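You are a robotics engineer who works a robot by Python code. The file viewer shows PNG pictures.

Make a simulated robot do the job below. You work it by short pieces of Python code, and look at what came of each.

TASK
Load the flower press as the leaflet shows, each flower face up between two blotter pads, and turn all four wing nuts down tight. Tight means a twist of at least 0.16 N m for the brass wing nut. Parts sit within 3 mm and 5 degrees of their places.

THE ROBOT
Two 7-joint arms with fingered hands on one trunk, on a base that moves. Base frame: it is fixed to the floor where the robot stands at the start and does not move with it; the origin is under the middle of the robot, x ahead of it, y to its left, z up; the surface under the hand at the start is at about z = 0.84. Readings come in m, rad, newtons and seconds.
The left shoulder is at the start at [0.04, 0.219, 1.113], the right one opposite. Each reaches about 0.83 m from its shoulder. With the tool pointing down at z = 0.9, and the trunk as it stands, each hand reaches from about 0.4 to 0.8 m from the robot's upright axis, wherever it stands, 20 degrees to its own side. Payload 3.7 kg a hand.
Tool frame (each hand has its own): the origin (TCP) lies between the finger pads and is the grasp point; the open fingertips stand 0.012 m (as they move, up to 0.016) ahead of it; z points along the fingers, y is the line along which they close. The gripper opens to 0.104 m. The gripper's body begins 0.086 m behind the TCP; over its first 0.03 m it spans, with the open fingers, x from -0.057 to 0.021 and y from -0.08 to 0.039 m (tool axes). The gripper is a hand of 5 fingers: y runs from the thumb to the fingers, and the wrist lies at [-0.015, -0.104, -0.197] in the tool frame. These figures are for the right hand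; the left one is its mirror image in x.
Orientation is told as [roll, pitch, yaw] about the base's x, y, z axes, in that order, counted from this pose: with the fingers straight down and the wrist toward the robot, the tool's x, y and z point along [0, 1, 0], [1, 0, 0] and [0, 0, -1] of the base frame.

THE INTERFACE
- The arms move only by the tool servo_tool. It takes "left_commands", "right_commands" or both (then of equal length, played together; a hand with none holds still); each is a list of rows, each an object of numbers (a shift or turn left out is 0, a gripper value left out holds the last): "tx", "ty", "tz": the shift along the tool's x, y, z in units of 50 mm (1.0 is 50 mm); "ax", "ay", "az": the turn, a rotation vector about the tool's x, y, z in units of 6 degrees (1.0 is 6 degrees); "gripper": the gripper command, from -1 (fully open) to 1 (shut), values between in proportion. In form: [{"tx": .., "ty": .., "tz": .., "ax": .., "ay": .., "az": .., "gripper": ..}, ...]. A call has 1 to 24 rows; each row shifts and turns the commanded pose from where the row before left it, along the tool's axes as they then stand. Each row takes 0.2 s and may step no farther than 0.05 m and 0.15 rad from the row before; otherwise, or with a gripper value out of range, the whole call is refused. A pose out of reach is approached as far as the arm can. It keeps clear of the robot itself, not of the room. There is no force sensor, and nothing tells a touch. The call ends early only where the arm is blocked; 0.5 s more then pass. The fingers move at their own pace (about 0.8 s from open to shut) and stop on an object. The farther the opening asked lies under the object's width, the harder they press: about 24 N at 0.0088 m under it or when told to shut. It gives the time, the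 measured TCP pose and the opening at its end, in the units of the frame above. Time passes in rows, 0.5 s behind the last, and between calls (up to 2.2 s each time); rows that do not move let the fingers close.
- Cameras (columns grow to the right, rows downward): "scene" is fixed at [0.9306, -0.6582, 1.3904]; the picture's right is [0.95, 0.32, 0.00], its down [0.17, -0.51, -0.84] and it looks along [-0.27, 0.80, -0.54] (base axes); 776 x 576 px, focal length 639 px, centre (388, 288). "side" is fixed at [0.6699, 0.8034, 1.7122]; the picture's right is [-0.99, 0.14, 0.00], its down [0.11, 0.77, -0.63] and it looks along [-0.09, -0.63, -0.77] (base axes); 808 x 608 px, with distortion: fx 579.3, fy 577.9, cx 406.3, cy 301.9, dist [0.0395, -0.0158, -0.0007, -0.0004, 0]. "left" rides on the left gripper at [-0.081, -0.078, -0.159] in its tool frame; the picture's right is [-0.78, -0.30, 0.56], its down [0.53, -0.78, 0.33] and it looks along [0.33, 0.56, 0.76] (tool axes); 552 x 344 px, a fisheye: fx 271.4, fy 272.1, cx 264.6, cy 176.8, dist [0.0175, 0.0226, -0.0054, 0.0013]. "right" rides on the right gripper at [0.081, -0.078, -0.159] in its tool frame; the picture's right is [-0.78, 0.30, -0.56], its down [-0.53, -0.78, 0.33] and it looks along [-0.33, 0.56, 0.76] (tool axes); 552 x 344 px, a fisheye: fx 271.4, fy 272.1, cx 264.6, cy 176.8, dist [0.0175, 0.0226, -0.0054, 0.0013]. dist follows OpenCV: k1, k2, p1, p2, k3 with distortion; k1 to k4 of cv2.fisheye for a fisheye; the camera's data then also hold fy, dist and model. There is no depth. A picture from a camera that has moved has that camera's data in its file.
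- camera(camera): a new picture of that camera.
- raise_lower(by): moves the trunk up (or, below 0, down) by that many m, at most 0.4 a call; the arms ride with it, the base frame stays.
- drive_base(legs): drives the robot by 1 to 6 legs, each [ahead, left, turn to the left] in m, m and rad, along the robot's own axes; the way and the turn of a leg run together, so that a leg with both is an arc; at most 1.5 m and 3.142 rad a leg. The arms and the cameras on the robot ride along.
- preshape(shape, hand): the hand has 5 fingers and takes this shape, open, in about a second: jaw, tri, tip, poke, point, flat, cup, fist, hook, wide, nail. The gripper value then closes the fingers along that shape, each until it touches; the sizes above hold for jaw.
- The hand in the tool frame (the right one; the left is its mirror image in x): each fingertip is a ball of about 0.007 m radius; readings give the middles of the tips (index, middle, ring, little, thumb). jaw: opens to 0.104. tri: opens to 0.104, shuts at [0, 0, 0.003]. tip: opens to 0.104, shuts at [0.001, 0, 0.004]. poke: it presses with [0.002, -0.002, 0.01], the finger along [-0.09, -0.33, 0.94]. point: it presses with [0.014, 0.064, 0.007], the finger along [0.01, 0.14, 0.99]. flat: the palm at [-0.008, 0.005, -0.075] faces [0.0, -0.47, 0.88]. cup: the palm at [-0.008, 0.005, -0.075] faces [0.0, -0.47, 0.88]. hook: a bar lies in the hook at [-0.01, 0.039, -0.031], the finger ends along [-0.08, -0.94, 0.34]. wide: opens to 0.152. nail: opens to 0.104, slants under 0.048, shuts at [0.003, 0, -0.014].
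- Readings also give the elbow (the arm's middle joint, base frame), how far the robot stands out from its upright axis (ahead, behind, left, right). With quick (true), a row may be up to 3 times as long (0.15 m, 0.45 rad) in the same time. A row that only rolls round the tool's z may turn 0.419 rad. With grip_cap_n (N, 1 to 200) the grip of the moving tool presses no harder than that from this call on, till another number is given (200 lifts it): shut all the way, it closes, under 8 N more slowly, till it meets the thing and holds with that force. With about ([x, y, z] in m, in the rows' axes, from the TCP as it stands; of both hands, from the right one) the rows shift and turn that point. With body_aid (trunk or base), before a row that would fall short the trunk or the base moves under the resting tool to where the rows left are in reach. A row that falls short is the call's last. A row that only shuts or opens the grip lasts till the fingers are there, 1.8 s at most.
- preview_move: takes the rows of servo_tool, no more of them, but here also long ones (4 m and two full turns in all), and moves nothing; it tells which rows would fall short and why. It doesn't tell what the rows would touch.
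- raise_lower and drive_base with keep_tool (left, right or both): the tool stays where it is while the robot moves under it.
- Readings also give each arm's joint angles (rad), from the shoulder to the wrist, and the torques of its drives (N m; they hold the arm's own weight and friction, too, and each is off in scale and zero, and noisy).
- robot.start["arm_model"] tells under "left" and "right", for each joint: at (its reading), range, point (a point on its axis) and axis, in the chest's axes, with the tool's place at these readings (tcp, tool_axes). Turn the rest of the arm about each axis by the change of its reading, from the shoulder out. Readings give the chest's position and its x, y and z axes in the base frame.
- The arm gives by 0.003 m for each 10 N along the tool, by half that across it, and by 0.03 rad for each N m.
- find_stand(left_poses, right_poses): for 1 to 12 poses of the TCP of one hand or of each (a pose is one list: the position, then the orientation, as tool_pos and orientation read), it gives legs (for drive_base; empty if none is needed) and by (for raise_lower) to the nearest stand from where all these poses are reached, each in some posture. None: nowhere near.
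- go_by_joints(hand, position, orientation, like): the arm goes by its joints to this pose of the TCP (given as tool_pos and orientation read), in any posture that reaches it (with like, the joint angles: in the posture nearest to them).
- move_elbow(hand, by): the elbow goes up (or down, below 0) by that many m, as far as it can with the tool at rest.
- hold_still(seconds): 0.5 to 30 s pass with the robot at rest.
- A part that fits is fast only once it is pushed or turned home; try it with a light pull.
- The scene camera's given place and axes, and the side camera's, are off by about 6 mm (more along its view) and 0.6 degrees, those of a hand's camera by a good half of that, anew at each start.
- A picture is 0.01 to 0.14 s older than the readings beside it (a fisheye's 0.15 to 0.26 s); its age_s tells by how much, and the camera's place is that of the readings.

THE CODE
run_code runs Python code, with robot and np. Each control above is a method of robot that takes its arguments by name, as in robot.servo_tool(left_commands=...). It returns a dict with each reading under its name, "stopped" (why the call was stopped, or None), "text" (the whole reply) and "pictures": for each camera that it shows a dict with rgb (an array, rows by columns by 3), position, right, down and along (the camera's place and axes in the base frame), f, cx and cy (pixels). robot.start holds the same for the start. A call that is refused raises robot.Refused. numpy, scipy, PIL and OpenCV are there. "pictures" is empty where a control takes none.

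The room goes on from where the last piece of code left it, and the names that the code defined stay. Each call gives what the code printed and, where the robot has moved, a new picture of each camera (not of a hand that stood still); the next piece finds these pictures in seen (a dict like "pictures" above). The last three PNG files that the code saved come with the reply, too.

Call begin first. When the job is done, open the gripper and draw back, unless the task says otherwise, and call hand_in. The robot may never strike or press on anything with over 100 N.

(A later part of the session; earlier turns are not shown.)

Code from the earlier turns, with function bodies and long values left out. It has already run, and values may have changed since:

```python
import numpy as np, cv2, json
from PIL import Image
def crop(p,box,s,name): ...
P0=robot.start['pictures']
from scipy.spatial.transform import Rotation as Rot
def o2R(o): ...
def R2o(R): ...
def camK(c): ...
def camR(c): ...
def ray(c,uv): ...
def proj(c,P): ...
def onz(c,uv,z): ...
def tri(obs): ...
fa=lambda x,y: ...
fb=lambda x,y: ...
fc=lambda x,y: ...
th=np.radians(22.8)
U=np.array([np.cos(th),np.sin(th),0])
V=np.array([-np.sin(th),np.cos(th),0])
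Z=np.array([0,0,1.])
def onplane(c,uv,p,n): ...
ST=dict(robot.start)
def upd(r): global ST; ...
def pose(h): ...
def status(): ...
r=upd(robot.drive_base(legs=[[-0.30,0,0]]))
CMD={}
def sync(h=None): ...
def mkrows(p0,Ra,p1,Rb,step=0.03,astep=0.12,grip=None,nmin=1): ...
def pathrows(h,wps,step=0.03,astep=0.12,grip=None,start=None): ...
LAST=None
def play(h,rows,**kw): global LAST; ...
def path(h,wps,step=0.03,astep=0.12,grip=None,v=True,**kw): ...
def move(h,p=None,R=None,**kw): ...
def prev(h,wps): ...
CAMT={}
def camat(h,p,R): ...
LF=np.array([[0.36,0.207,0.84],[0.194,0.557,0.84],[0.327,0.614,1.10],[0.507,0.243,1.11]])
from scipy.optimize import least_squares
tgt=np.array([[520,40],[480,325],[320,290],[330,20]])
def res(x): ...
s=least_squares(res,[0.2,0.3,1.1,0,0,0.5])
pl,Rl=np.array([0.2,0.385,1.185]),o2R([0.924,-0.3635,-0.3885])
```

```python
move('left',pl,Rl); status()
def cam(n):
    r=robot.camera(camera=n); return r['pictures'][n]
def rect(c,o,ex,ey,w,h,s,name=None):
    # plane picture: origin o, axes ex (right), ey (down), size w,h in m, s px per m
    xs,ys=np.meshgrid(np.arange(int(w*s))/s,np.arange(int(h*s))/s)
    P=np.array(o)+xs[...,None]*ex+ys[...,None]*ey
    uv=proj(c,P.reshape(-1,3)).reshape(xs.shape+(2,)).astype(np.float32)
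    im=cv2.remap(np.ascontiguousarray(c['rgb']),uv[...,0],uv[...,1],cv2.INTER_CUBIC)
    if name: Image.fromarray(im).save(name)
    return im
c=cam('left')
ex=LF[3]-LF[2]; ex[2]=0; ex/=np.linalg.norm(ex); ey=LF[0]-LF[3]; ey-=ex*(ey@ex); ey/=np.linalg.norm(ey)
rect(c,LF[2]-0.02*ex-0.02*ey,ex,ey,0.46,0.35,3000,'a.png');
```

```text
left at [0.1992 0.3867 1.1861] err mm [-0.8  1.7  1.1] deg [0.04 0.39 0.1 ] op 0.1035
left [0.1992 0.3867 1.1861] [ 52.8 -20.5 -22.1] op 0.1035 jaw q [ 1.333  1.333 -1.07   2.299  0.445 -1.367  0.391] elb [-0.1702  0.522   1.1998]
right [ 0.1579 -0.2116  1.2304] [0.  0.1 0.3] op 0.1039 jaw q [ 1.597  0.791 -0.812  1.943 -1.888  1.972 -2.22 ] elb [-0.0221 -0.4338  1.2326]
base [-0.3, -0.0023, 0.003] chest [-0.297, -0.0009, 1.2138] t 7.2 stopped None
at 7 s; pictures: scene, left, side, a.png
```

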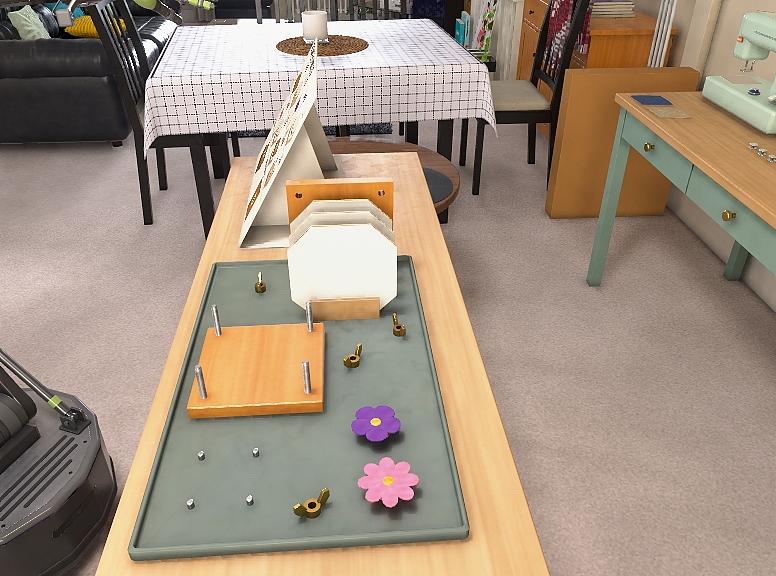

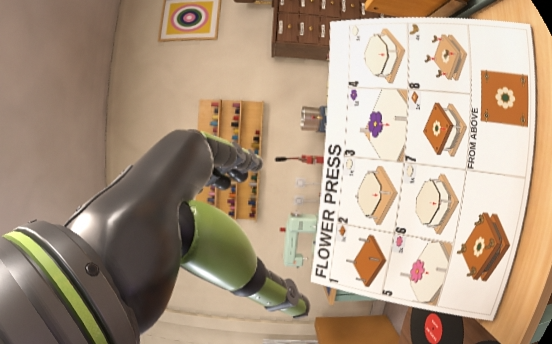

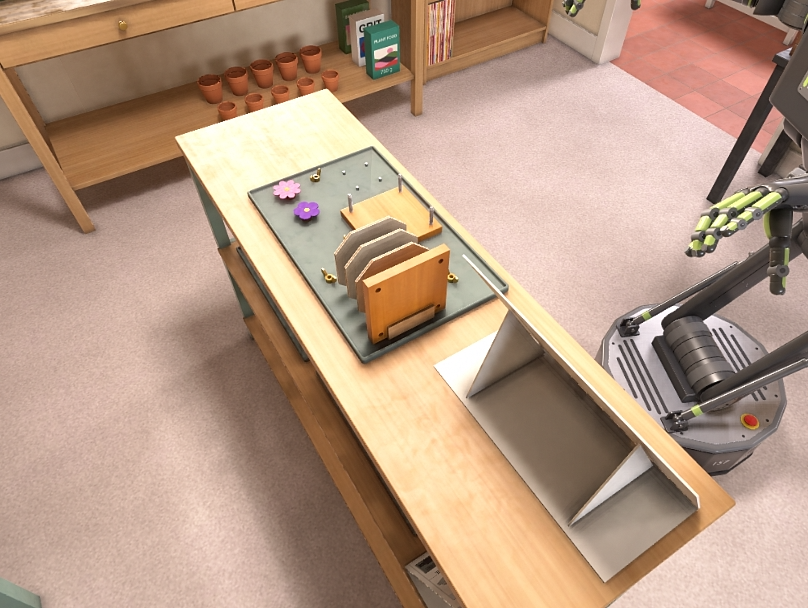

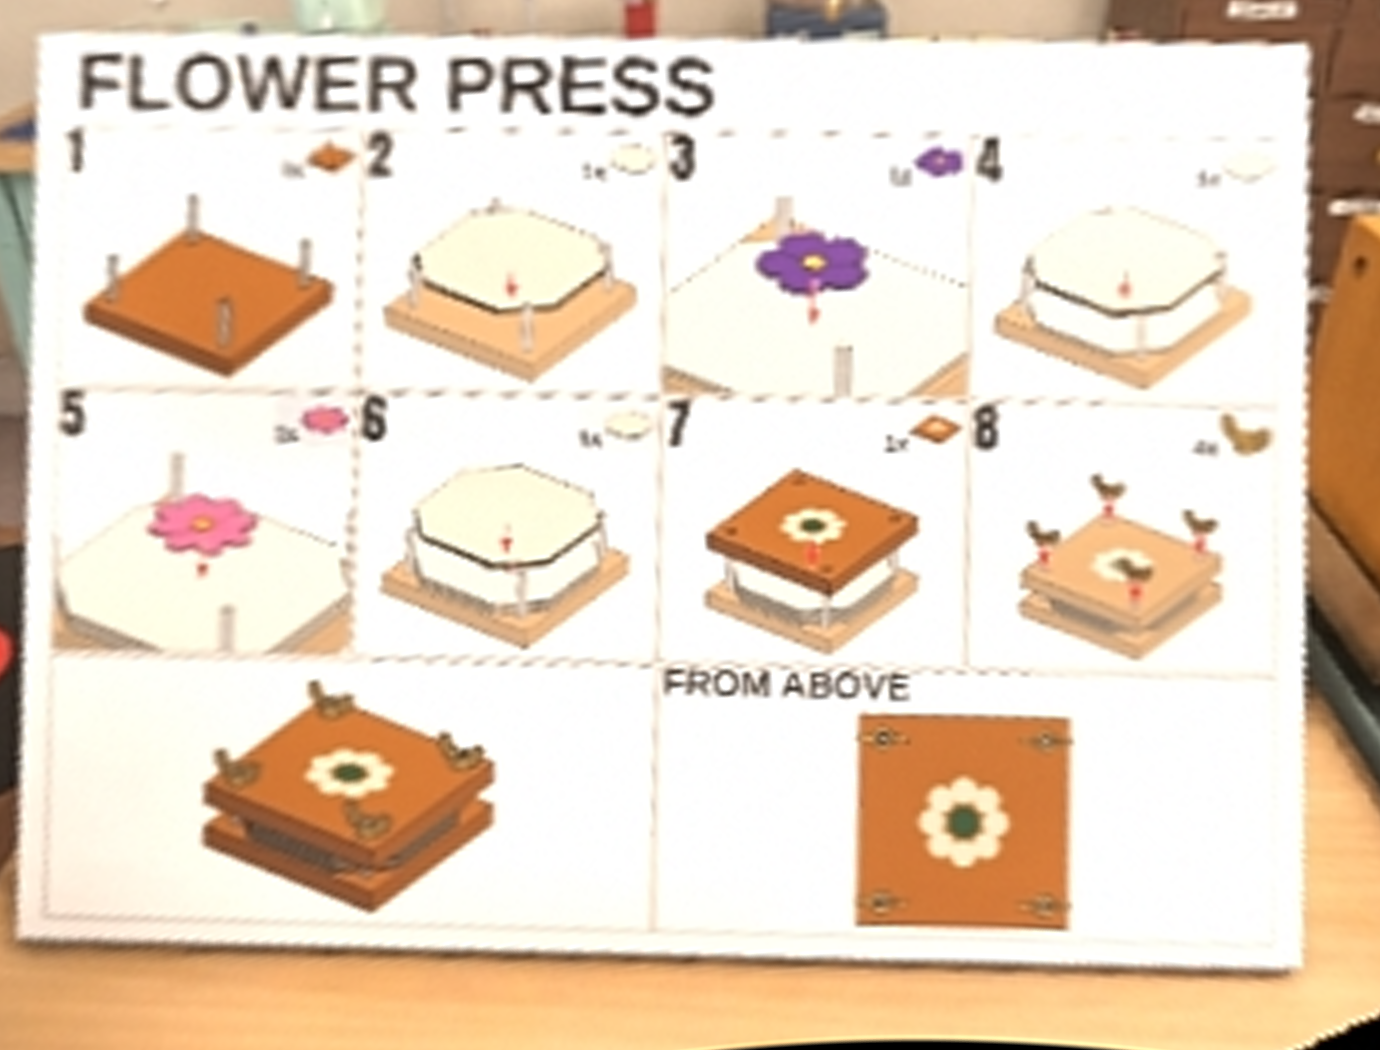

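```python
move('left',pl+np.array([0.13,0.0,-0.025]),Rl)
c1=cam('left')
rect(c1,LF[2]+0.19*ex+0.02*ey,ex,ey,0.24,0.2,5500,'a.png');
move('left',pl+np.array([0.07,0.14,-0.045]),Rl)
c2=cam('left')
rect(c2,LF[2]-0.01*ex+0.02*ey,ex,ey,0.24,0.2,5500,'b.png');
```

```text
left at [0.3311 0.3846 1.1616] err mm [ 1.1 -0.4  1.6] deg [0.04 0.39 0.1 ] op 0.1035
left at [0.2707 0.5257 1.141 ] err mm [0.7 0.7 1. ] deg [0.04 0.39 0.1 ] op 0.1035
at 12 s; pictures: scene, left, side, a.png, b.png
```

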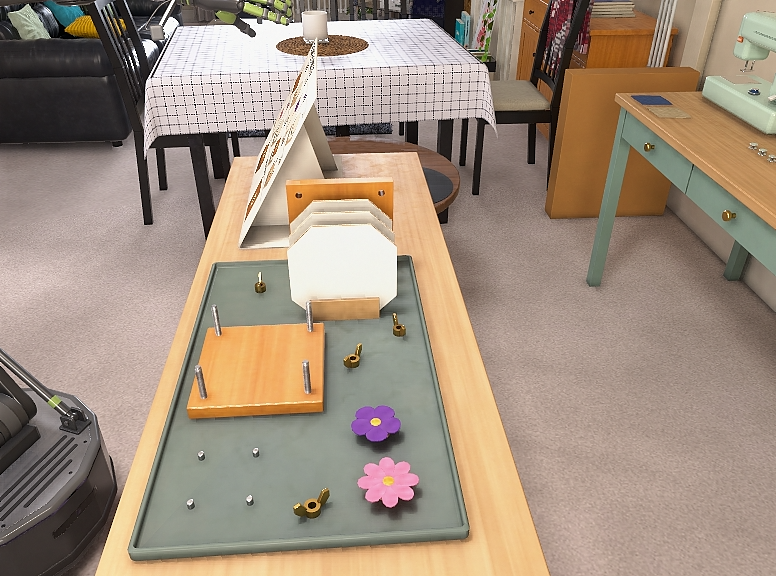

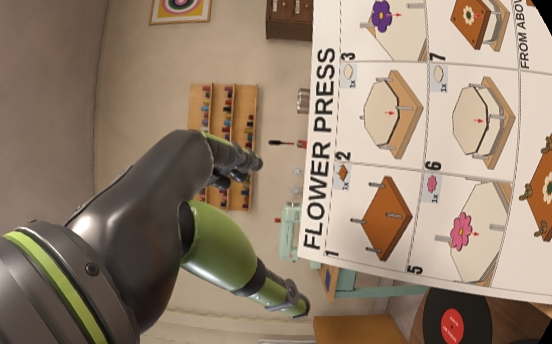

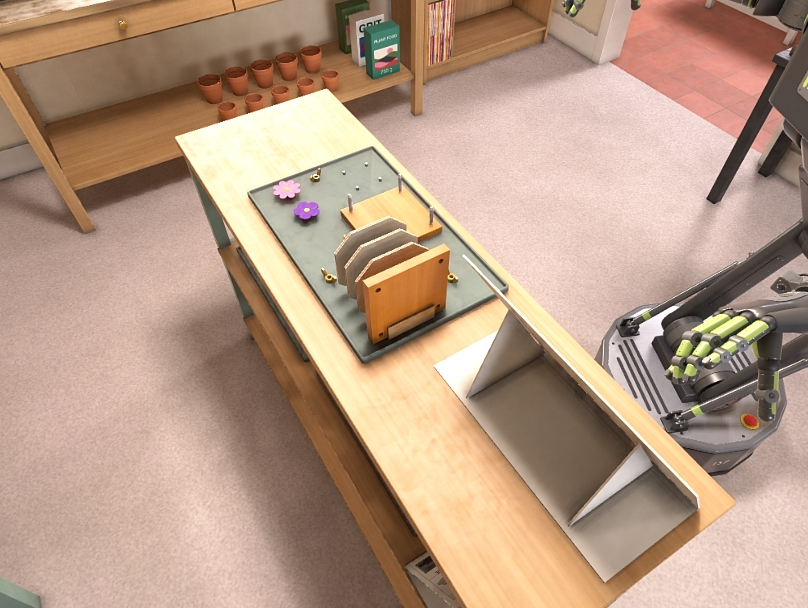

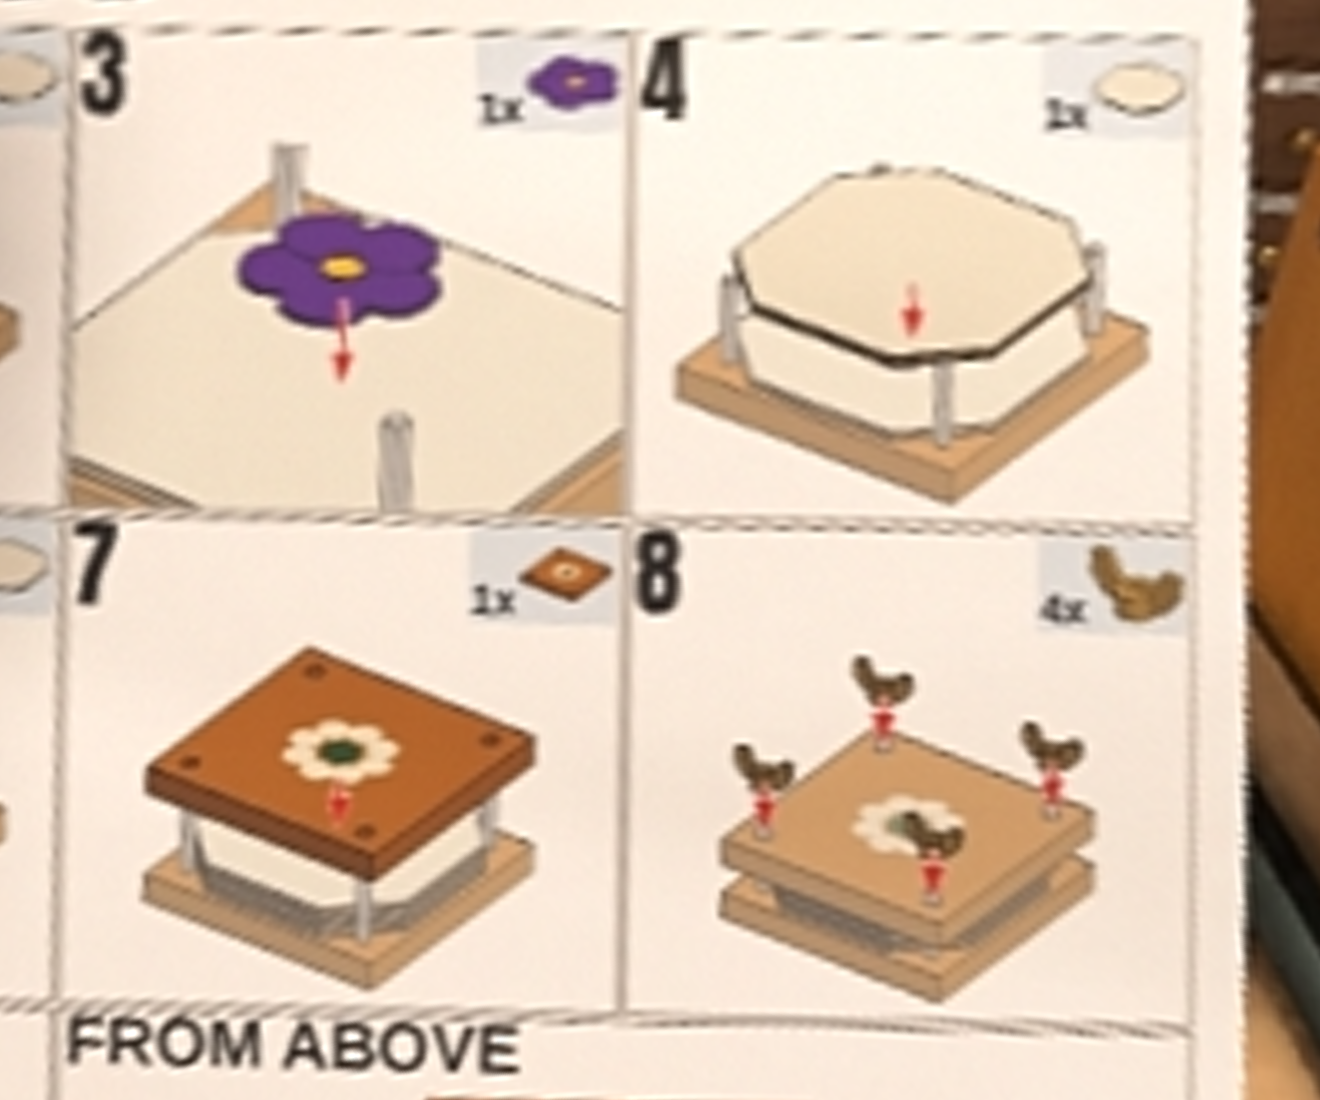

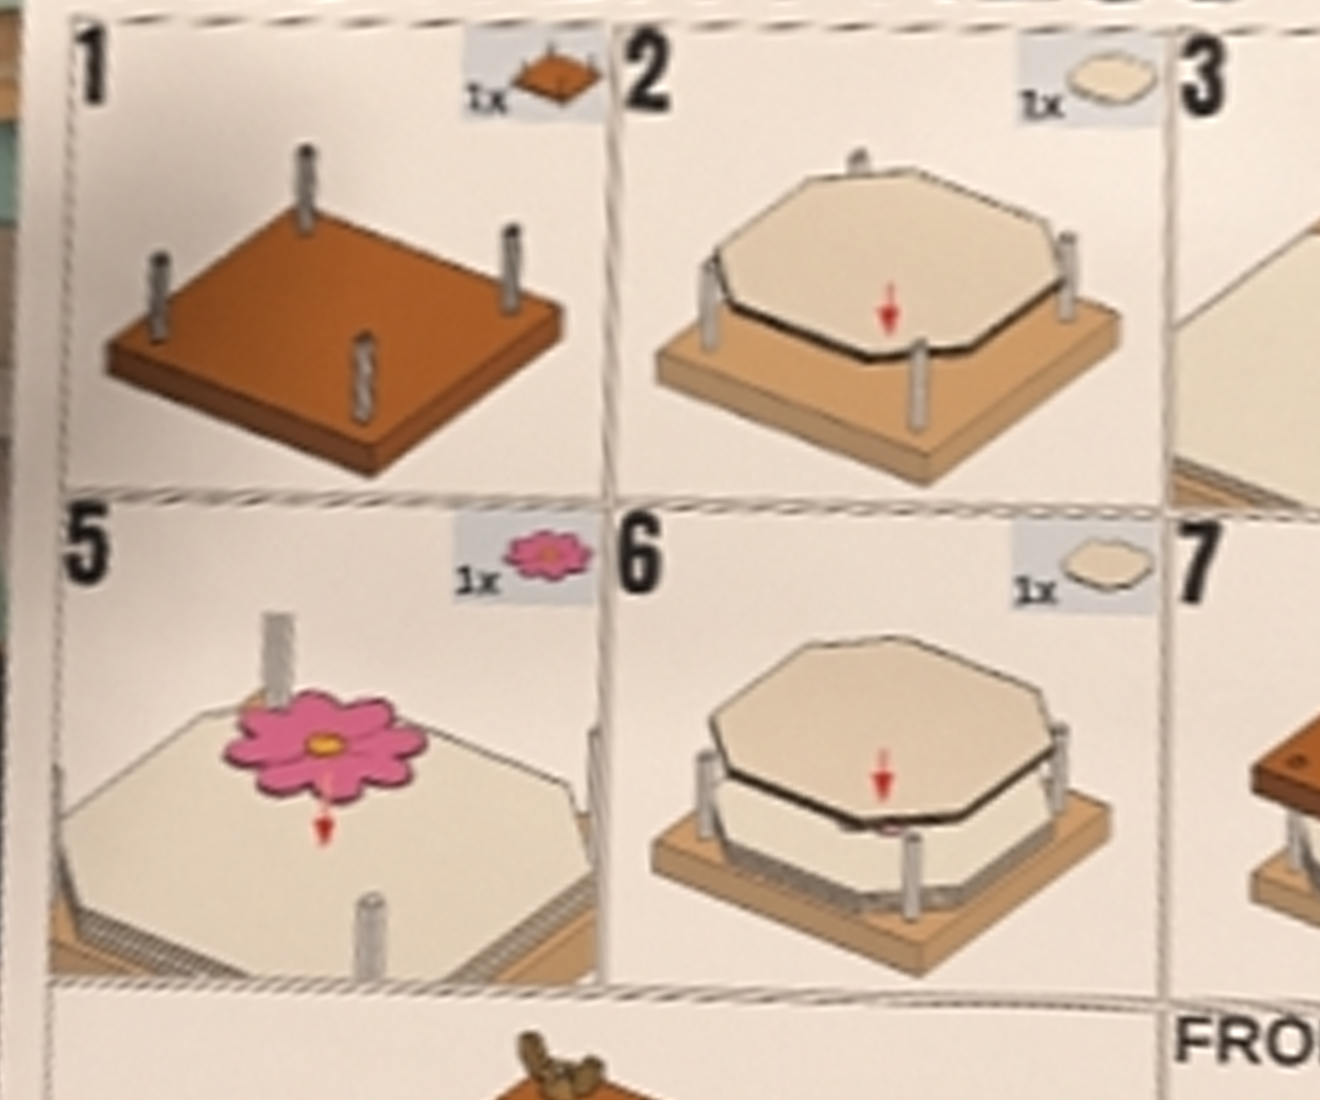

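```python
path('left',[(pl+np.array([0,0,0.03]),Rl),(np.array([0.20,0.2,1.23]),o2R([0,0,0]))]); status()
def drive_to(x,y,hd,**kw):
    bx,by,bh=ST['robot x, y, heading']
    d=np.array([x-bx,y-by]); c,s=np.cos(bh),np.sin(bh)
    legs=[]
    if np.linalg.norm(d)>0.003: legs.append([float(c*d[0]+s*d[1]),float(-s*d[0]+c*d[1]),0.])
    if abs(hd-bh)>0.01: legs.append([0.,0.,float(hd-bh)])
    r=upd(robot.drive_base(legs=legs,**kw)); sync(); return r
g=-0.06*U-0.25*V
drive_to(-0.3,g[1],0.003); 
drive_to(-0.3,g[1],th); 
drive_to(g[0],g[1],th); status()
```

```text
left at [0.1998 0.1995 1.2309] err mm [-0.2 -0.5  0.9] deg [ 0.29 -0.11  0.11] op 0.1035
left [0.1998 0.1995 1.2309] [ 0.3 -0.1  0.1] op 0.1035 jaw q [ 1.738  0.763 -1.058  1.792  1.264 -1.801  0.902] elb [-0.0213  0.4272  1.2661]
right [ 0.1593 -0.2128  1.2305] [0.  0.1 0.3] op 0.1039 jaw q [ 1.593  0.792 -0.81   1.948 -1.887  1.972 -2.217] elb [-0.0234 -0.4343  1.2346]
base [-0.3, -0.0023, 0.003] chest [-0.2961, -0.0001, 1.2151] t 15.7 stopped None
left [0.4297 0.1143 1.2303] [ 0.3  0.1 22.1] op 0.1035 jaw q [ 1.738  0.763 -1.058  1.792  1.265 -1.803  0.902] elb [0.1331 0.241  1.2634]
right [ 0.5459 -0.2831  1.2291] [ 0.1  0.3 22.2] op 0.1039 jaw q [ 1.592  0.792 -0.81   1.948 -1.887  1.972 -2.217] elb [ 0.453  -0.5565  1.2344]
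base [0.0397, -0.2573, 0.388] chest [0.0432, -0.2567, 1.2152] t 23.3 stopped None
at 23 s; pictures: scene, right, left, side
```

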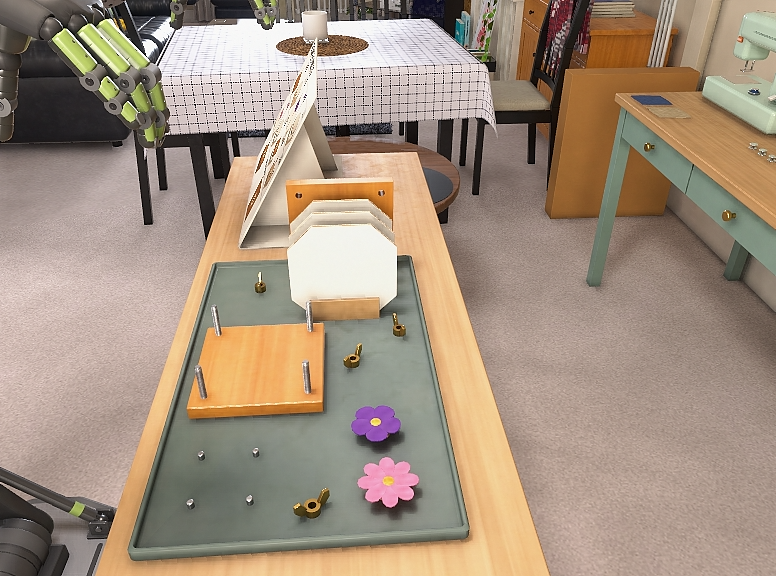

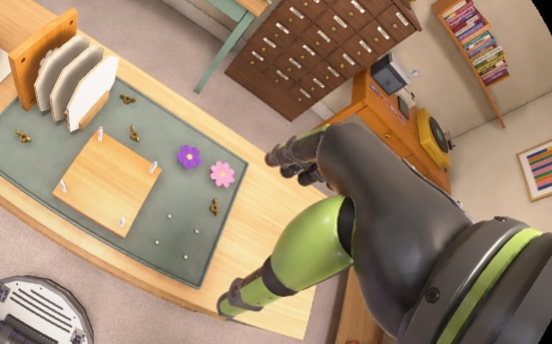

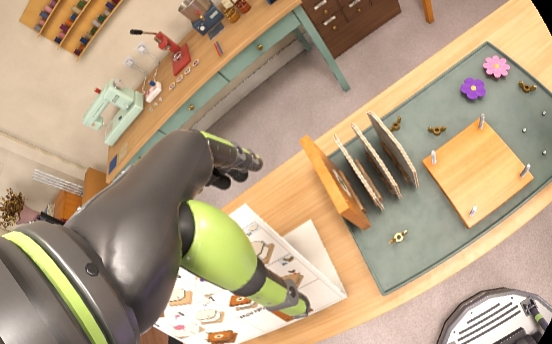

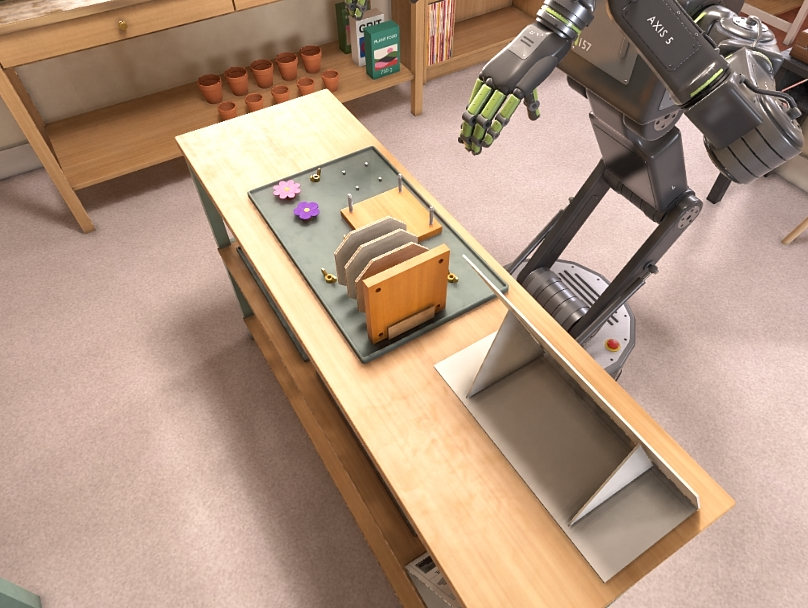

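```python
AM=robot.start['arm_model']
def fk(h,q,chest=None):
    m=AM[h]; R=np.eye(3); t=np.zeros(3); pts=[];axs=[]
    for i in range(7):
        a=np.array(m['axis'][i]); a/=np.linalg.norm(a); p=np.array(m['point'][i])
        pts.append(R@p+t); axs.append(R@a)
        Ri=Rot.from_rotvec(a*(q[i]-m['at'][i])).as_matrix()
        t=t+R@(p-Ri@p); R=R@Ri
    p=R@np.array(m['tcp'])+t; Rt=R@np.array(m['tool_axes']).T
    if chest is None: chest=(np.array(ST['chest position']),np.array(ST['chest axes']).T)
    cp,cR=chest
    return cR@p+cp,cR@Rt,np.array(pts)@cR.T+cp,np.array(axs)@cR.T
for h in('left','right'):
    p,R,pts,_=fk(h,ST[h+'_joint angles']); print(p-pose(h)[0],Rot.from_matrix(R@pose(h)[1].T).as_rotvec(),pts[3]-ST[h+'_elbow'])
def T(u,v,z): return u*U+v*V+z*Z
def uvz(p): p=np.array(p); return np.stack([p@U,p@V,p[...,2]],-1)
RT=Rot.from_euler('z',th).as_matrix()
def ori(roll=0,pitch=0,yaw=0): return RT@o2R(np.radians([roll,pitch,yaw]))
VIEWS=[]
def grab(h,tag=''):
    c=cam(h); c=dict(c); c['hand']=h; c['meas']=pose(h); c['cmd']=CMD[h]; c['q']=np.array(ST[h+'_joint angles']); c['tag']=tag
    VIEWS.append(c); return c
def montage(ims,name,cols=2,s=1):
    ims=[cv2.resize(np.ascontiguousarray(i['rgb'] if isinstance(i,dict) else i),None,fx=s,fy=s,interpolation=cv2.INTER_CUBIC) for i in ims]
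    H=max(i.shape[0] for i in ims);W=max(i.shape[1] for i in ims); n=len(ims); rws=(n+cols-1)//cols
    M=np.zeros((H*rws,W*cols,3),np.uint8)
    for k,i in enumerate(ims): M[(k//cols)*H:(k//cols)*H+i.shape[0],(k%cols)*W:(k%cols)*W+i.shape[1]]=i
    Image.fromarray(M).save(name)
grab('right'); grab('left')
cands=[(T(.46,-.46,1.08),ori(0,0,0)),(T(.50,-.46,1.00),ori(0,0,0)),(T(.56,-.44,1.05),ori(0,0,45)),(T(.60,-.36,1.08),ori(0,0,90)),(T(.42,-.42,1.05),ori(0,0,-30)),(T(.55,-.5,1.0),ori(0,-30,10))]
pc=T(.484,-.319,.87)
for p,R in cands:
    c=camat('right',p,R); print(proj(c,[pc,T(.626,-.436,.87),T(.635,-.52,.87),T(.43,-.52,.86)]).round().ravel())
prev('right',cands)
```

```text
[-0.0028 -0.0004  0.0017] [-0.0003 -0.0011  0.0016] [0.0031 0.0001 0.0021]
[-0.0033 -0.0009  0.0021] [ 0.0008 -0.0038  0.0003] [ 0.0047 -0.0006 -0.0002]
[ 98. 184. 211. 154. 253. 177. 205. 291.]
[ 79. 191. 223. 152. 274. 180. 218. 324.]
[103. 173. 227. 234. 252. 287. 109. 346.]
[120. 184. 173. 312. 156. 371.   9. 296.]
[105. 199. 190. 113. 237. 118. 247. 241.]
[-14. 223. 158. 222. 217. 258. 149. 428.]
right hand would fall short: row 4, 5, 6, 7, 8 (row 4: joint 7 at its end (1 is at the shoulder); short by 0.024 m and 0.244 rad; another posture of the arm reaches the last pose; with body_aid the robot looks for a place from which the rows are in reach)
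right fingertips at the last pose, as now bent (base frame): [[0.739, -0.215, 1.029], [0.75, -0.229, 1.028], [0.757, -0.244, 1.032], [0.756, -0.263, 1.047], [0.657, -0.275, 0.971]]
at 23 s; pictures: scene, side
```

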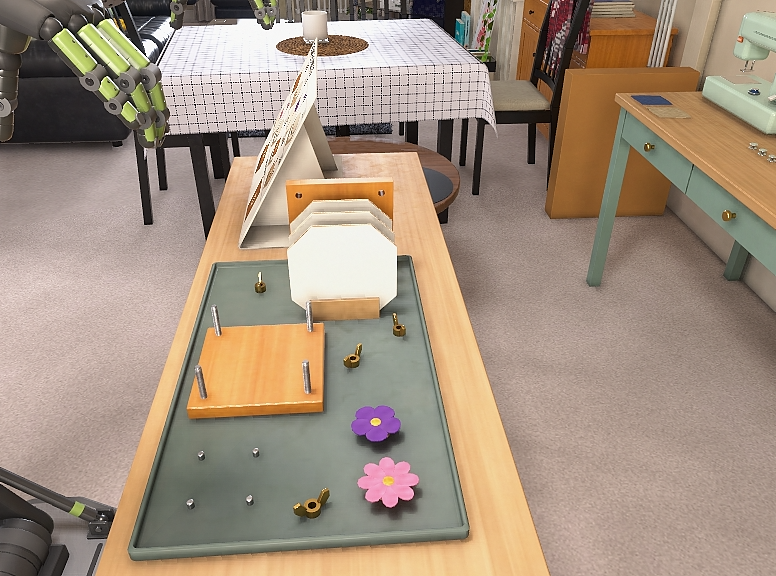

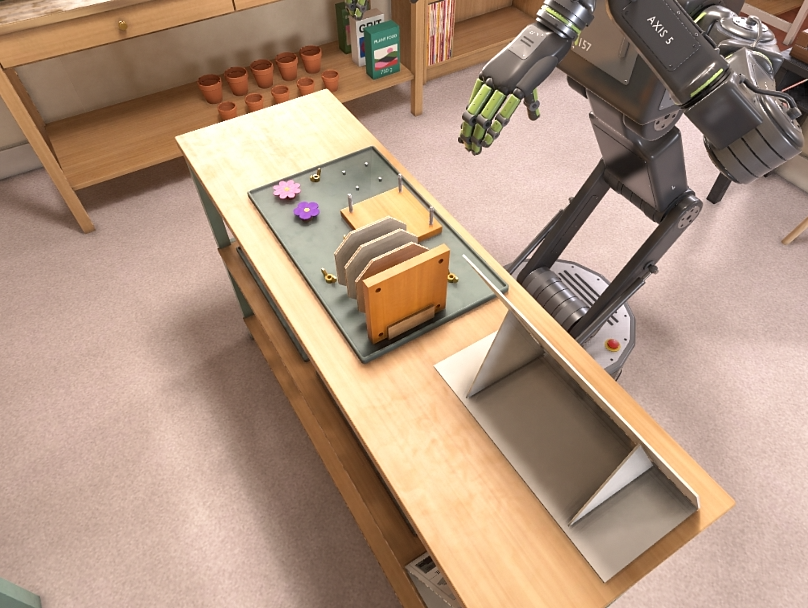

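```python
def ik(h,p,R,q0,chest=None,wlim=0.02,wq=0.002):
    lo,hi=np.array(AM[h]['range']).T; mid=(lo+hi)/2; half=(hi-lo)/2; q0=np.clip(q0,lo+1e-3,hi-1e-3)
    def f(q):
        pp,RR,pts,_=fk(h,q,chest)
        return np.r_[(pp-p)*10,Rot.from_matrix(RR@R.T).as_rotvec()*2,wlim*((q-mid)/half)**3,wq*(q-q0)]
    s=least_squares(f,q0,bounds=(lo,hi),xtol=1e-5,ftol=1e-6); e=s.fun
    return s.x,np.linalg.norm(e[:3])/10,np.linalg.norm(e[3:6])/2
def ikall(h,p,R,chest=None):
    out=[]
    for q5,q6,q7 in [(1.2,-1.5,0.9),(-1.9,1.5,-2.2),(-1.9,1.5,2.5),(0,1,0),(0,-1,0),(2,1.5,0),(-2,-1.5,0),(0,1,2.5),(0,-1,-2.5),(0,-1,2.5),(0,1,-2.5)]:
        q,e,a=ik(h,p,R,np.array([1.0,0.6,-0.7,1.7,q5,q6,q7]),chest)
        if e<2e-3 and a<0.01 and not any(np.abs(q-o).max()<0.3 for o in out): out.append(q)
    return out
def fromaxes(y,z):
    z=np.array(z,float);z/=np.linalg.norm(z);y=np.array(y,float);y-=z*(y@z);y/=np.linalg.norm(y);return np.array([np.cross(y,z),y,z]).T
ch=(np.array(ST['chest position'])-[0,0,0.05],np.array(ST['chest axes']).T)
for nm,p,R in [('rack +V',T(.55,-.2,.99),fromaxes(V,-Z)),('rack -V',T(.55,-.2,.99),fromaxes(-V,-Z)),('rack +V horizontal',T(.49,-.2,.94),fromaxes(V,U)),('lay from near',T(.42,-.319,.9),fromaxes(-Z,U-0.17*Z)),('lay from right',T(.484,-.385,.9),fromaxes(-Z,V-0.17*Z)),('down',T(.55,-.38,.93),ori())]:
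    for h in ('right','left'):
        for q in ikall(h,p,R,ch): print(nm,h,q.round(2),uvz(fk(h,q,ch)[2][3]).round(2))
```

```text
rack +V right [ 1.56 -0.22 -0.99  0.18  1.6  -1.42 -1.23] [ 0.28 -0.39  1.17]
rack +V right [ 1.59 -0.2  -1.34  0.18 -1.19  1.39  1.9 ] [ 0.28 -0.39  1.18]
rack -V left [ 1.47  0.21 -1.14  0.68  1.77 -1.46 -1.12] [0.29 0.01 1.14]
rack -V left [ 1.58  0.23 -1.48  0.68 -1.06  1.36  1.98] [0.29 0.02 1.17]
rack -V left [ 1.5  -0.4   1.23  0.68  2.51  1.83  1.47] [ 0.28 -0.14  1.15]
rack +V horizontal right [ 0.67  0.36 -1.19  1.78 -0.61 -0.55 -0.25] [ 0.17 -0.57  0.93]
rack +V horizontal right [ 0.14 -0.16 -0.43  1.78 -2.66  0.47  1.04] [ 0.04 -0.41  0.86]
rack +V horizontal right [ 0.51  0.28 -0.98  1.78 -0.45 -0.45 -0.59] [ 0.13 -0.55  0.9 ]
rack +V horizontal right [ 0.51  0.28 -0.98  1.78  2.69  0.45  2.56] [ 0.14 -0.55  0.9 ]
rack +V horizontal left [ 0.35 -0.12 -0.81  1.48 -1.38 -1.5   2.91] [ 0.1  -0.09  0.88]
rack +V horizontal left [ 0.35 -0.12 -0.81  1.48  1.76  1.5  -0.23] [ 0.1  -0.09  0.88]
lay from near right [ 1.47  0.4  -1.93  2.09 -2.61  1.47  1.9 ] [ 0.27 -0.58  1.13]
lay from near right [ 1.31  0.44 -1.77  2.09  0.45 -1.55 -1.39] [ 0.26 -0.59  1.08]
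lay from near right [ 0.15 -0.14 -0.54  2.09  2.74  1.59  0.37] [ 0.04 -0.42  0.86]
lay from near left [ 1.51 -0.02 -1.94  1.76 -2.44  1.49  2.  ] [ 0.3  -0.06  1.14]
lay from near left [ 1.37  0.02 -1.81  1.76  0.59 -1.58 -1.27] [ 0.29 -0.05  1.1 ]
lay from near left [ 0.32 -0.28 -0.82  1.76  2.63  1.64  0.7 ] [ 0.09 -0.14  0.88]
lay from right right [ 1.01  0.7  -1.02  1.25  1.83 -1.3   1.9 ] [ 0.19 -0.67  1.04]
lay from right right [ 1.15  0.74 -1.28  1.25 -1.14  1.18 -1.29] [ 0.2  -0.68  1.07]
down right [ 1.37  0.52 -1.39  1.48  0.86 -1.25  1.  ] [ 0.25 -0.62  1.11]
down right [ 1.6   0.52 -1.74  1.48 -2.11  1.08 -2.01] [ 0.26 -0.62  1.17]
down left [ 1.45 -0.2  -1.49  0.85  0.84 -1.27  1.15] [ 0.28 -0.12  1.13]
down left [ 1.57 -0.2  -1.75  0.85 -2.06  1.16 -1.91] [ 0.29 -0.12  1.16]
at 23 s; pictures: none, as the robot has not moved
```

```python
p,R=T(.46,-.50,1.17),ori()
sol=ikall('right',p,R); print(sol)
qa=[q for q in sol if q[5]<0 and q[2]<0][0]
def gbj(h,p,R,like=None):
    kw={} if like is None else {'like':[float(x) for x in like]}
    r=upd(robot.go_by_joints(hand=h,position=[float(x) for x in p],orientation=[float(x) for x in R2o(R)],**kw))
    if r['stopped']: sync(h)
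    else: CMD[h]=(np.array(p),R)
    return r
try:
    r=gbj('right',p,R,qa); status()
except robot.Refused as e: print(e)
```

```text
[array([ 1.8892,  0.944 , -1.4895,  1.7992,  1.3452, -1.4296,  0.8536]), array([ 1.9643,  0.9453, -1.5886,  1.7989, -1.7638,  1.3835, -2.2781]), array([-0.6799,  2.3175,  0.8681,  1.7992,  1.6323, -1.0234,  0.8889])]
left [0.4294 0.1142 1.2304] [ 0.3  0.1 22.1] op 0.1035 jaw q [ 1.733  0.763 -1.058  1.796  1.262 -1.801  0.902] elb [0.1331 0.241  1.2634]
right [ 0.6187 -0.282   1.1699] [ 0.   0.1 22.8] op 0.1037 jaw q [ 1.836  0.944 -1.419  1.808  1.321 -1.464  0.85 ] elb [ 0.4329 -0.5979  1.2743]
base [0.0396, -0.2574, 0.388] chest [0.0429, -0.2569, 1.2169] t 29.2 stopped None
at 29 s; pictures: scene, right, side
```

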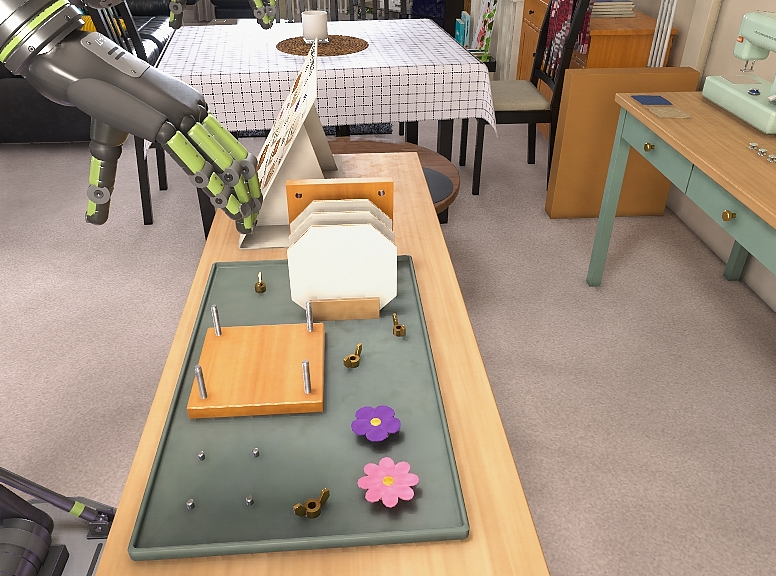

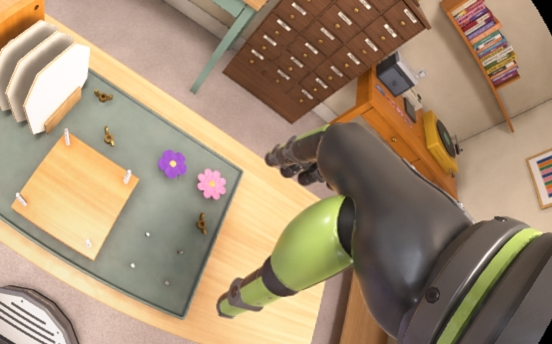

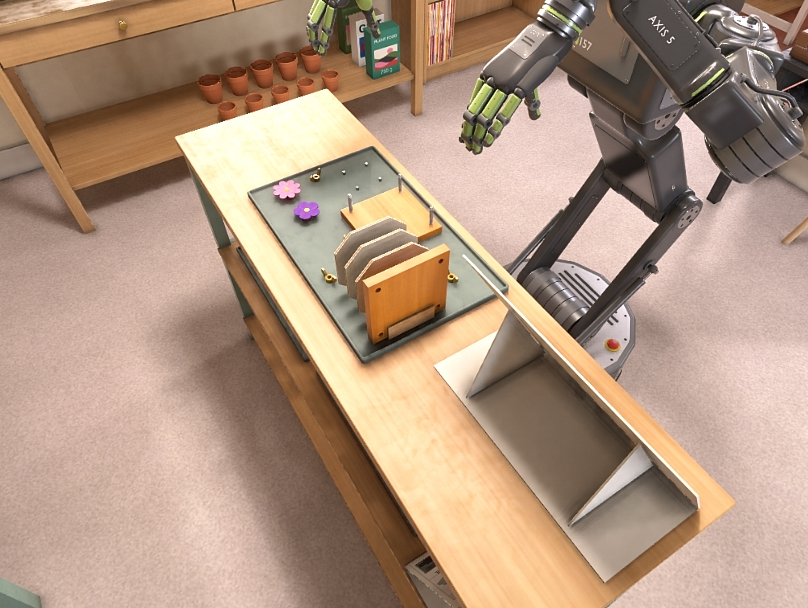

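```python
g=T(-0.02,-0.19,0); drive_to(g[0],g[1],ST['robot x, y, heading'][2]); status()
grab('left');grab('right')
cands=[(T(.46,-.46,1.08),ori(0,0,0)),(T(.50,-.46,1.00),ori(0,0,0)),(T(.56,-.44,1.05),ori(0,0,45)),(T(.56,-.32,1.08),ori(0,0,90)),(T(.52,-.42,1.05),ori(0,0,20)),(T(.44,-.42,1.05),ori(0,0,-30)),(T(.55,-.45,1.0),ori(0,-30,10))]
r=prev('right',cands)
if 'every row' in r['text']:
    for p,R in cands:
        if not move('right',p,R): break
        grab('right')
    montage(VIEWS[-7:],'a.png',cols=2)
```

```text
left [0.4461 0.1928 1.2292] [ 0.2  0.1 22.1] op 0.1035 jaw q [ 1.733  0.764 -1.056  1.796  1.262 -1.801  0.904] elb [0.1493 0.3149 1.2656]
right [ 0.6341 -0.2053  1.1684] [-0.1  0.1 22.8] op 0.1037 jaw q [ 1.836  0.944 -1.419  1.81   1.321 -1.464  0.852] elb [ 0.4467 -0.5259  1.2751]
base [0.0562, -0.1821, 0.387] chest [0.0603, -0.1779, 1.217] t 30.9 stopped None
every row is in reach
right fingertips at the last pose, as now bent (base frame): [[0.721, -0.171, 1.027], [0.732, -0.184, 1.027], [0.74, -0.199, 1.031], [0.738, -0.218, 1.046], [0.639, -0.231, 0.97]]
right at [ 0.6008 -0.2497  1.0824] err mm [-1.5 -3.9  2.4] deg [ 0.    0.   -0.05] op 0.1037
right at [ 0.6388 -0.2318  0.9998] err mm [-0.4 -1.5 -0.2] deg [-0.02  0.05 -0.05] op 0.1037
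right at [ 0.6841 -0.1894  1.0505] err mm [-2.7 -0.8  0.5] deg [0.17 0.12 0.1 ] op 0.1037
right at [ 0.6393 -0.0779  1.0849] err mm [-0.9  0.1  4.9] deg [ 0.27 -0.2  -0.16] op 0.1037
right at [ 0.6419 -0.1876  1.0518] err mm [-0.2 -1.9  1.8] deg [ 0.25  0.15 -0.06] op 0.1037
right at [ 0.5687 -0.2175  1.0509] err mm [ 0.3 -0.8  0.9] deg [ 0.42 -0.34 -0.36] op 0.1037
right at [ 0.6817 -0.2012  1.0001] err mm [0.3 0.5 0.1] deg [ 0.12 -0.09  0.  ] op 0.1037
at 45 s; pictures: scene, right, left, side, a.png
```

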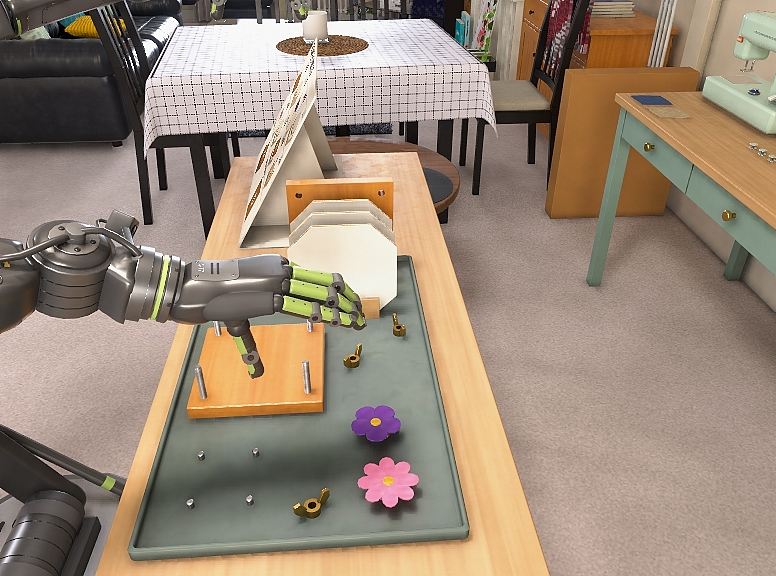

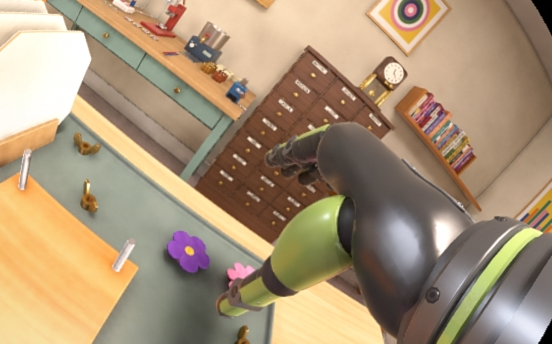

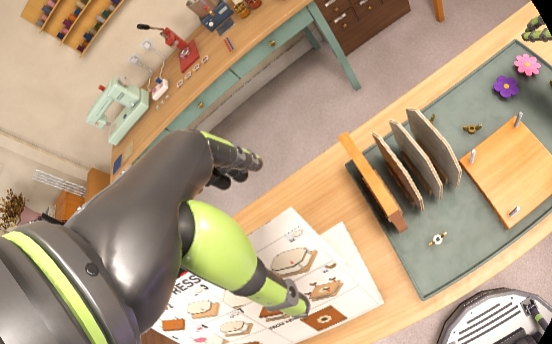

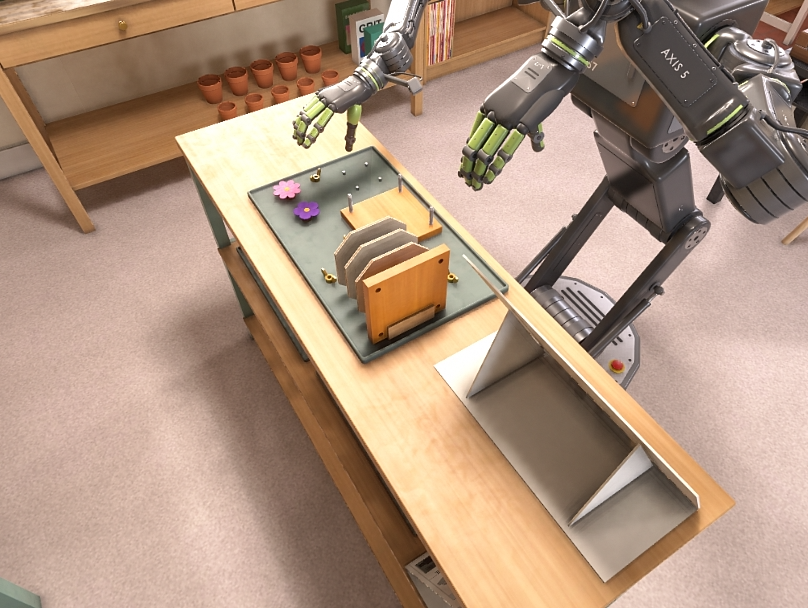

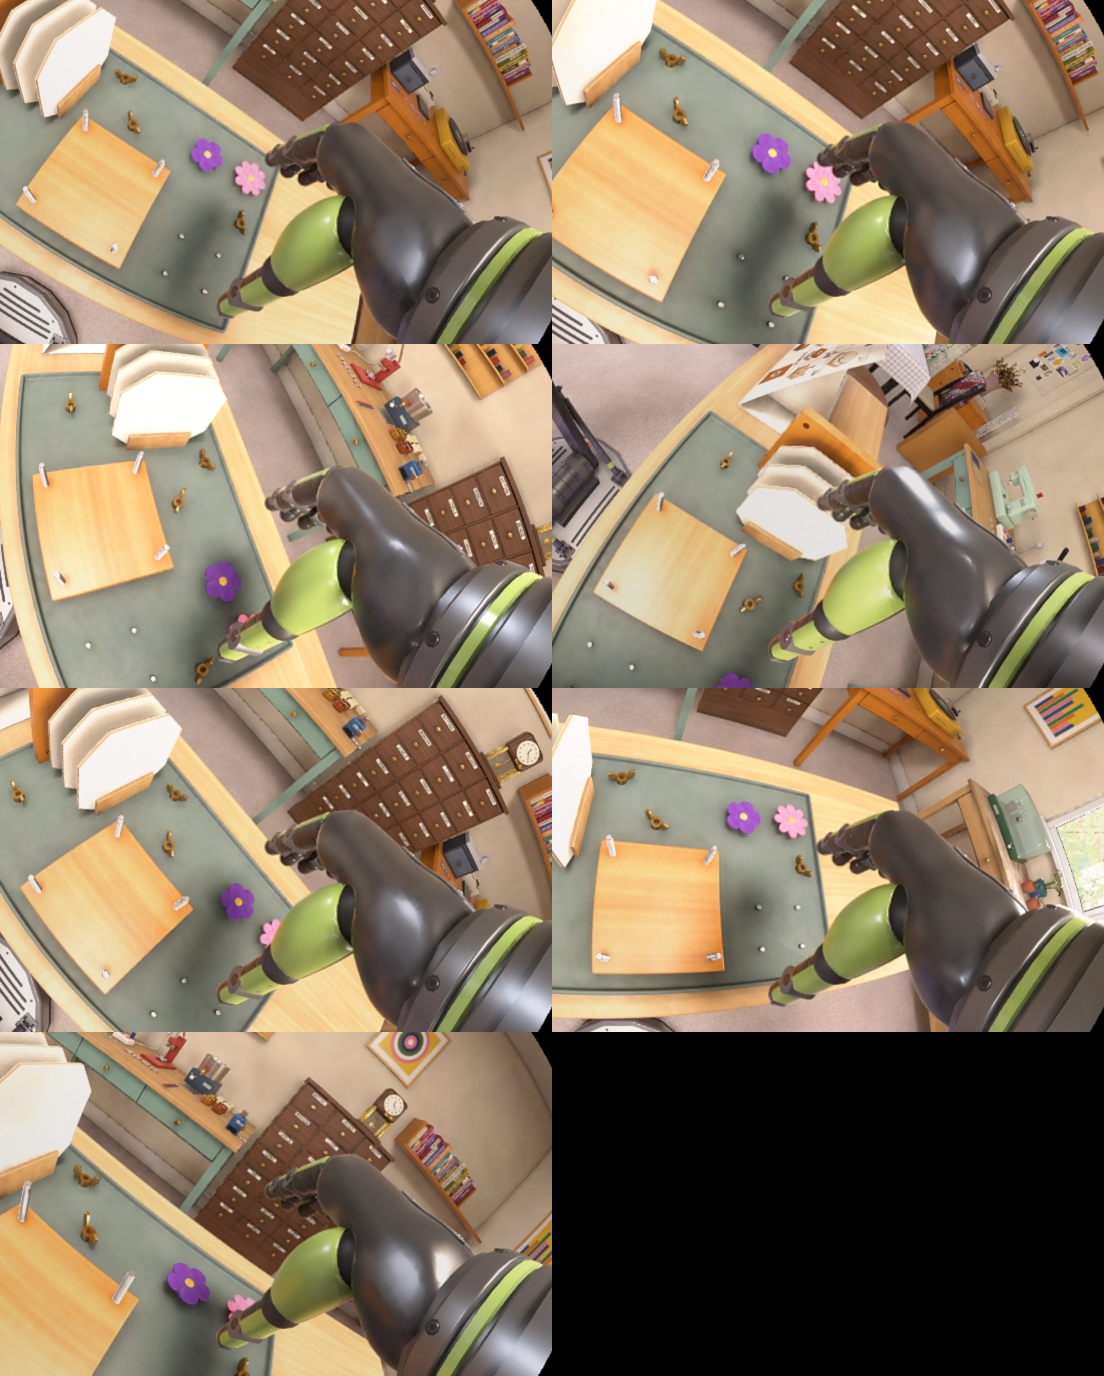

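```python
for c in VIEWS:
    if c['hand']!='right': continue
    out=[]
    for k in('meas','cmd'):
        p,R=c[k]; out+=[(R.T@(c['position']-p)*1e3).round(1),np.degrees(Rot.from_matrix(R.T@camR(c)@CAMT['right'][1].T).as_rotvec()).round(2)]
    print(*out)
r=robot.camera(camera='right'); print(r.keys()); print(r['text'])
for i in range(3):
    r=upd(robot.hold_still(seconds=0.5)); print(r['right_tool_pos'],r['right_orientation'],r['right_joint angles'],r['right_joint torques'],cam('right')['position'])
```

```text
[  81.7  -77.8 -159.1] [-0.18  0.09 -0.02] [  81.7  -77.8 -159.1] [-0.18  0.09 -0.02]
[  83.   -77.  -160.6] [-0.06  0.06  0.08] [  83.   -77.  -160.6] [-0.06  0.06  0.08]
[  80.7  -77.1 -160.3] [-0.03  0.06  0.13] [  77.7  -79.9 -162.7] [-0.03  0.06  0.19]
[  81.   -76.5 -160.1] [ 0.02  0.15 -0.12] [  79.8  -77.2 -160. ] [ 0.07  0.15 -0.06]
[  79.9  -78.1 -159.3] [-0.12  0.19  0.  ] [  81.4  -80.3 -159.9] [-0.23  0.37 -0.09]
[  79.8  -77.7 -157.5] [-0.03  0.21 -0.09] [  81.7  -77.5 -161.8] [-0.2  -0.08  0.07]
[  81.2  -77.3 -158.3] [-0.05  0.12 -0.16] [  79.3  -78.9 -160.4] [-0.11  0.41 -0.11]
[  81.7  -78.8 -158.9] [-0.06  0.05 -0.06] [  80.2  -78.6 -160.1] [-0.34  0.5   0.31]
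[  79.7  -78.7 -158.6] [-0.08  0.05  0.13] [  79.9  -78.6 -158.3] [-0.22  0.09  0.16]
dict_keys(['stopped', 'text', 'taken', 'pictures'])
taken
[0.6818, -0.2011, 1.0] [0.001, -0.525, 0.568] [1.314, 1.162, -1.587, 1.976, 0.213, -0.653, 1.358] [12.0, 1.39, 6.16, 2.06, -0.48, 0.15, 0.05] [ 0.5146 -0.2141  1.0978]
[0.6818, -0.2011, 1.0] [0.001, -0.525, 0.568] [1.314, 1.162, -1.587, 1.976, 0.213, -0.653, 1.358] [12.15, 1.95, 6.27, 1.97, -0.52, 0.22, 0.01] [ 0.5146 -0.214   1.0979]
[0.6818, -0.201, 1.0] [0.001, -0.525, 0.568] [1.314, 1.162, -1.587, 1.976, 0.213, -0.653, 1.358] [12.15, 2.19, 6.47, 1.78, -0.51, 0.19, -0.06] [ 0.5145 -0.214   1.0979]
at 46 s; pictures: scene, side
```

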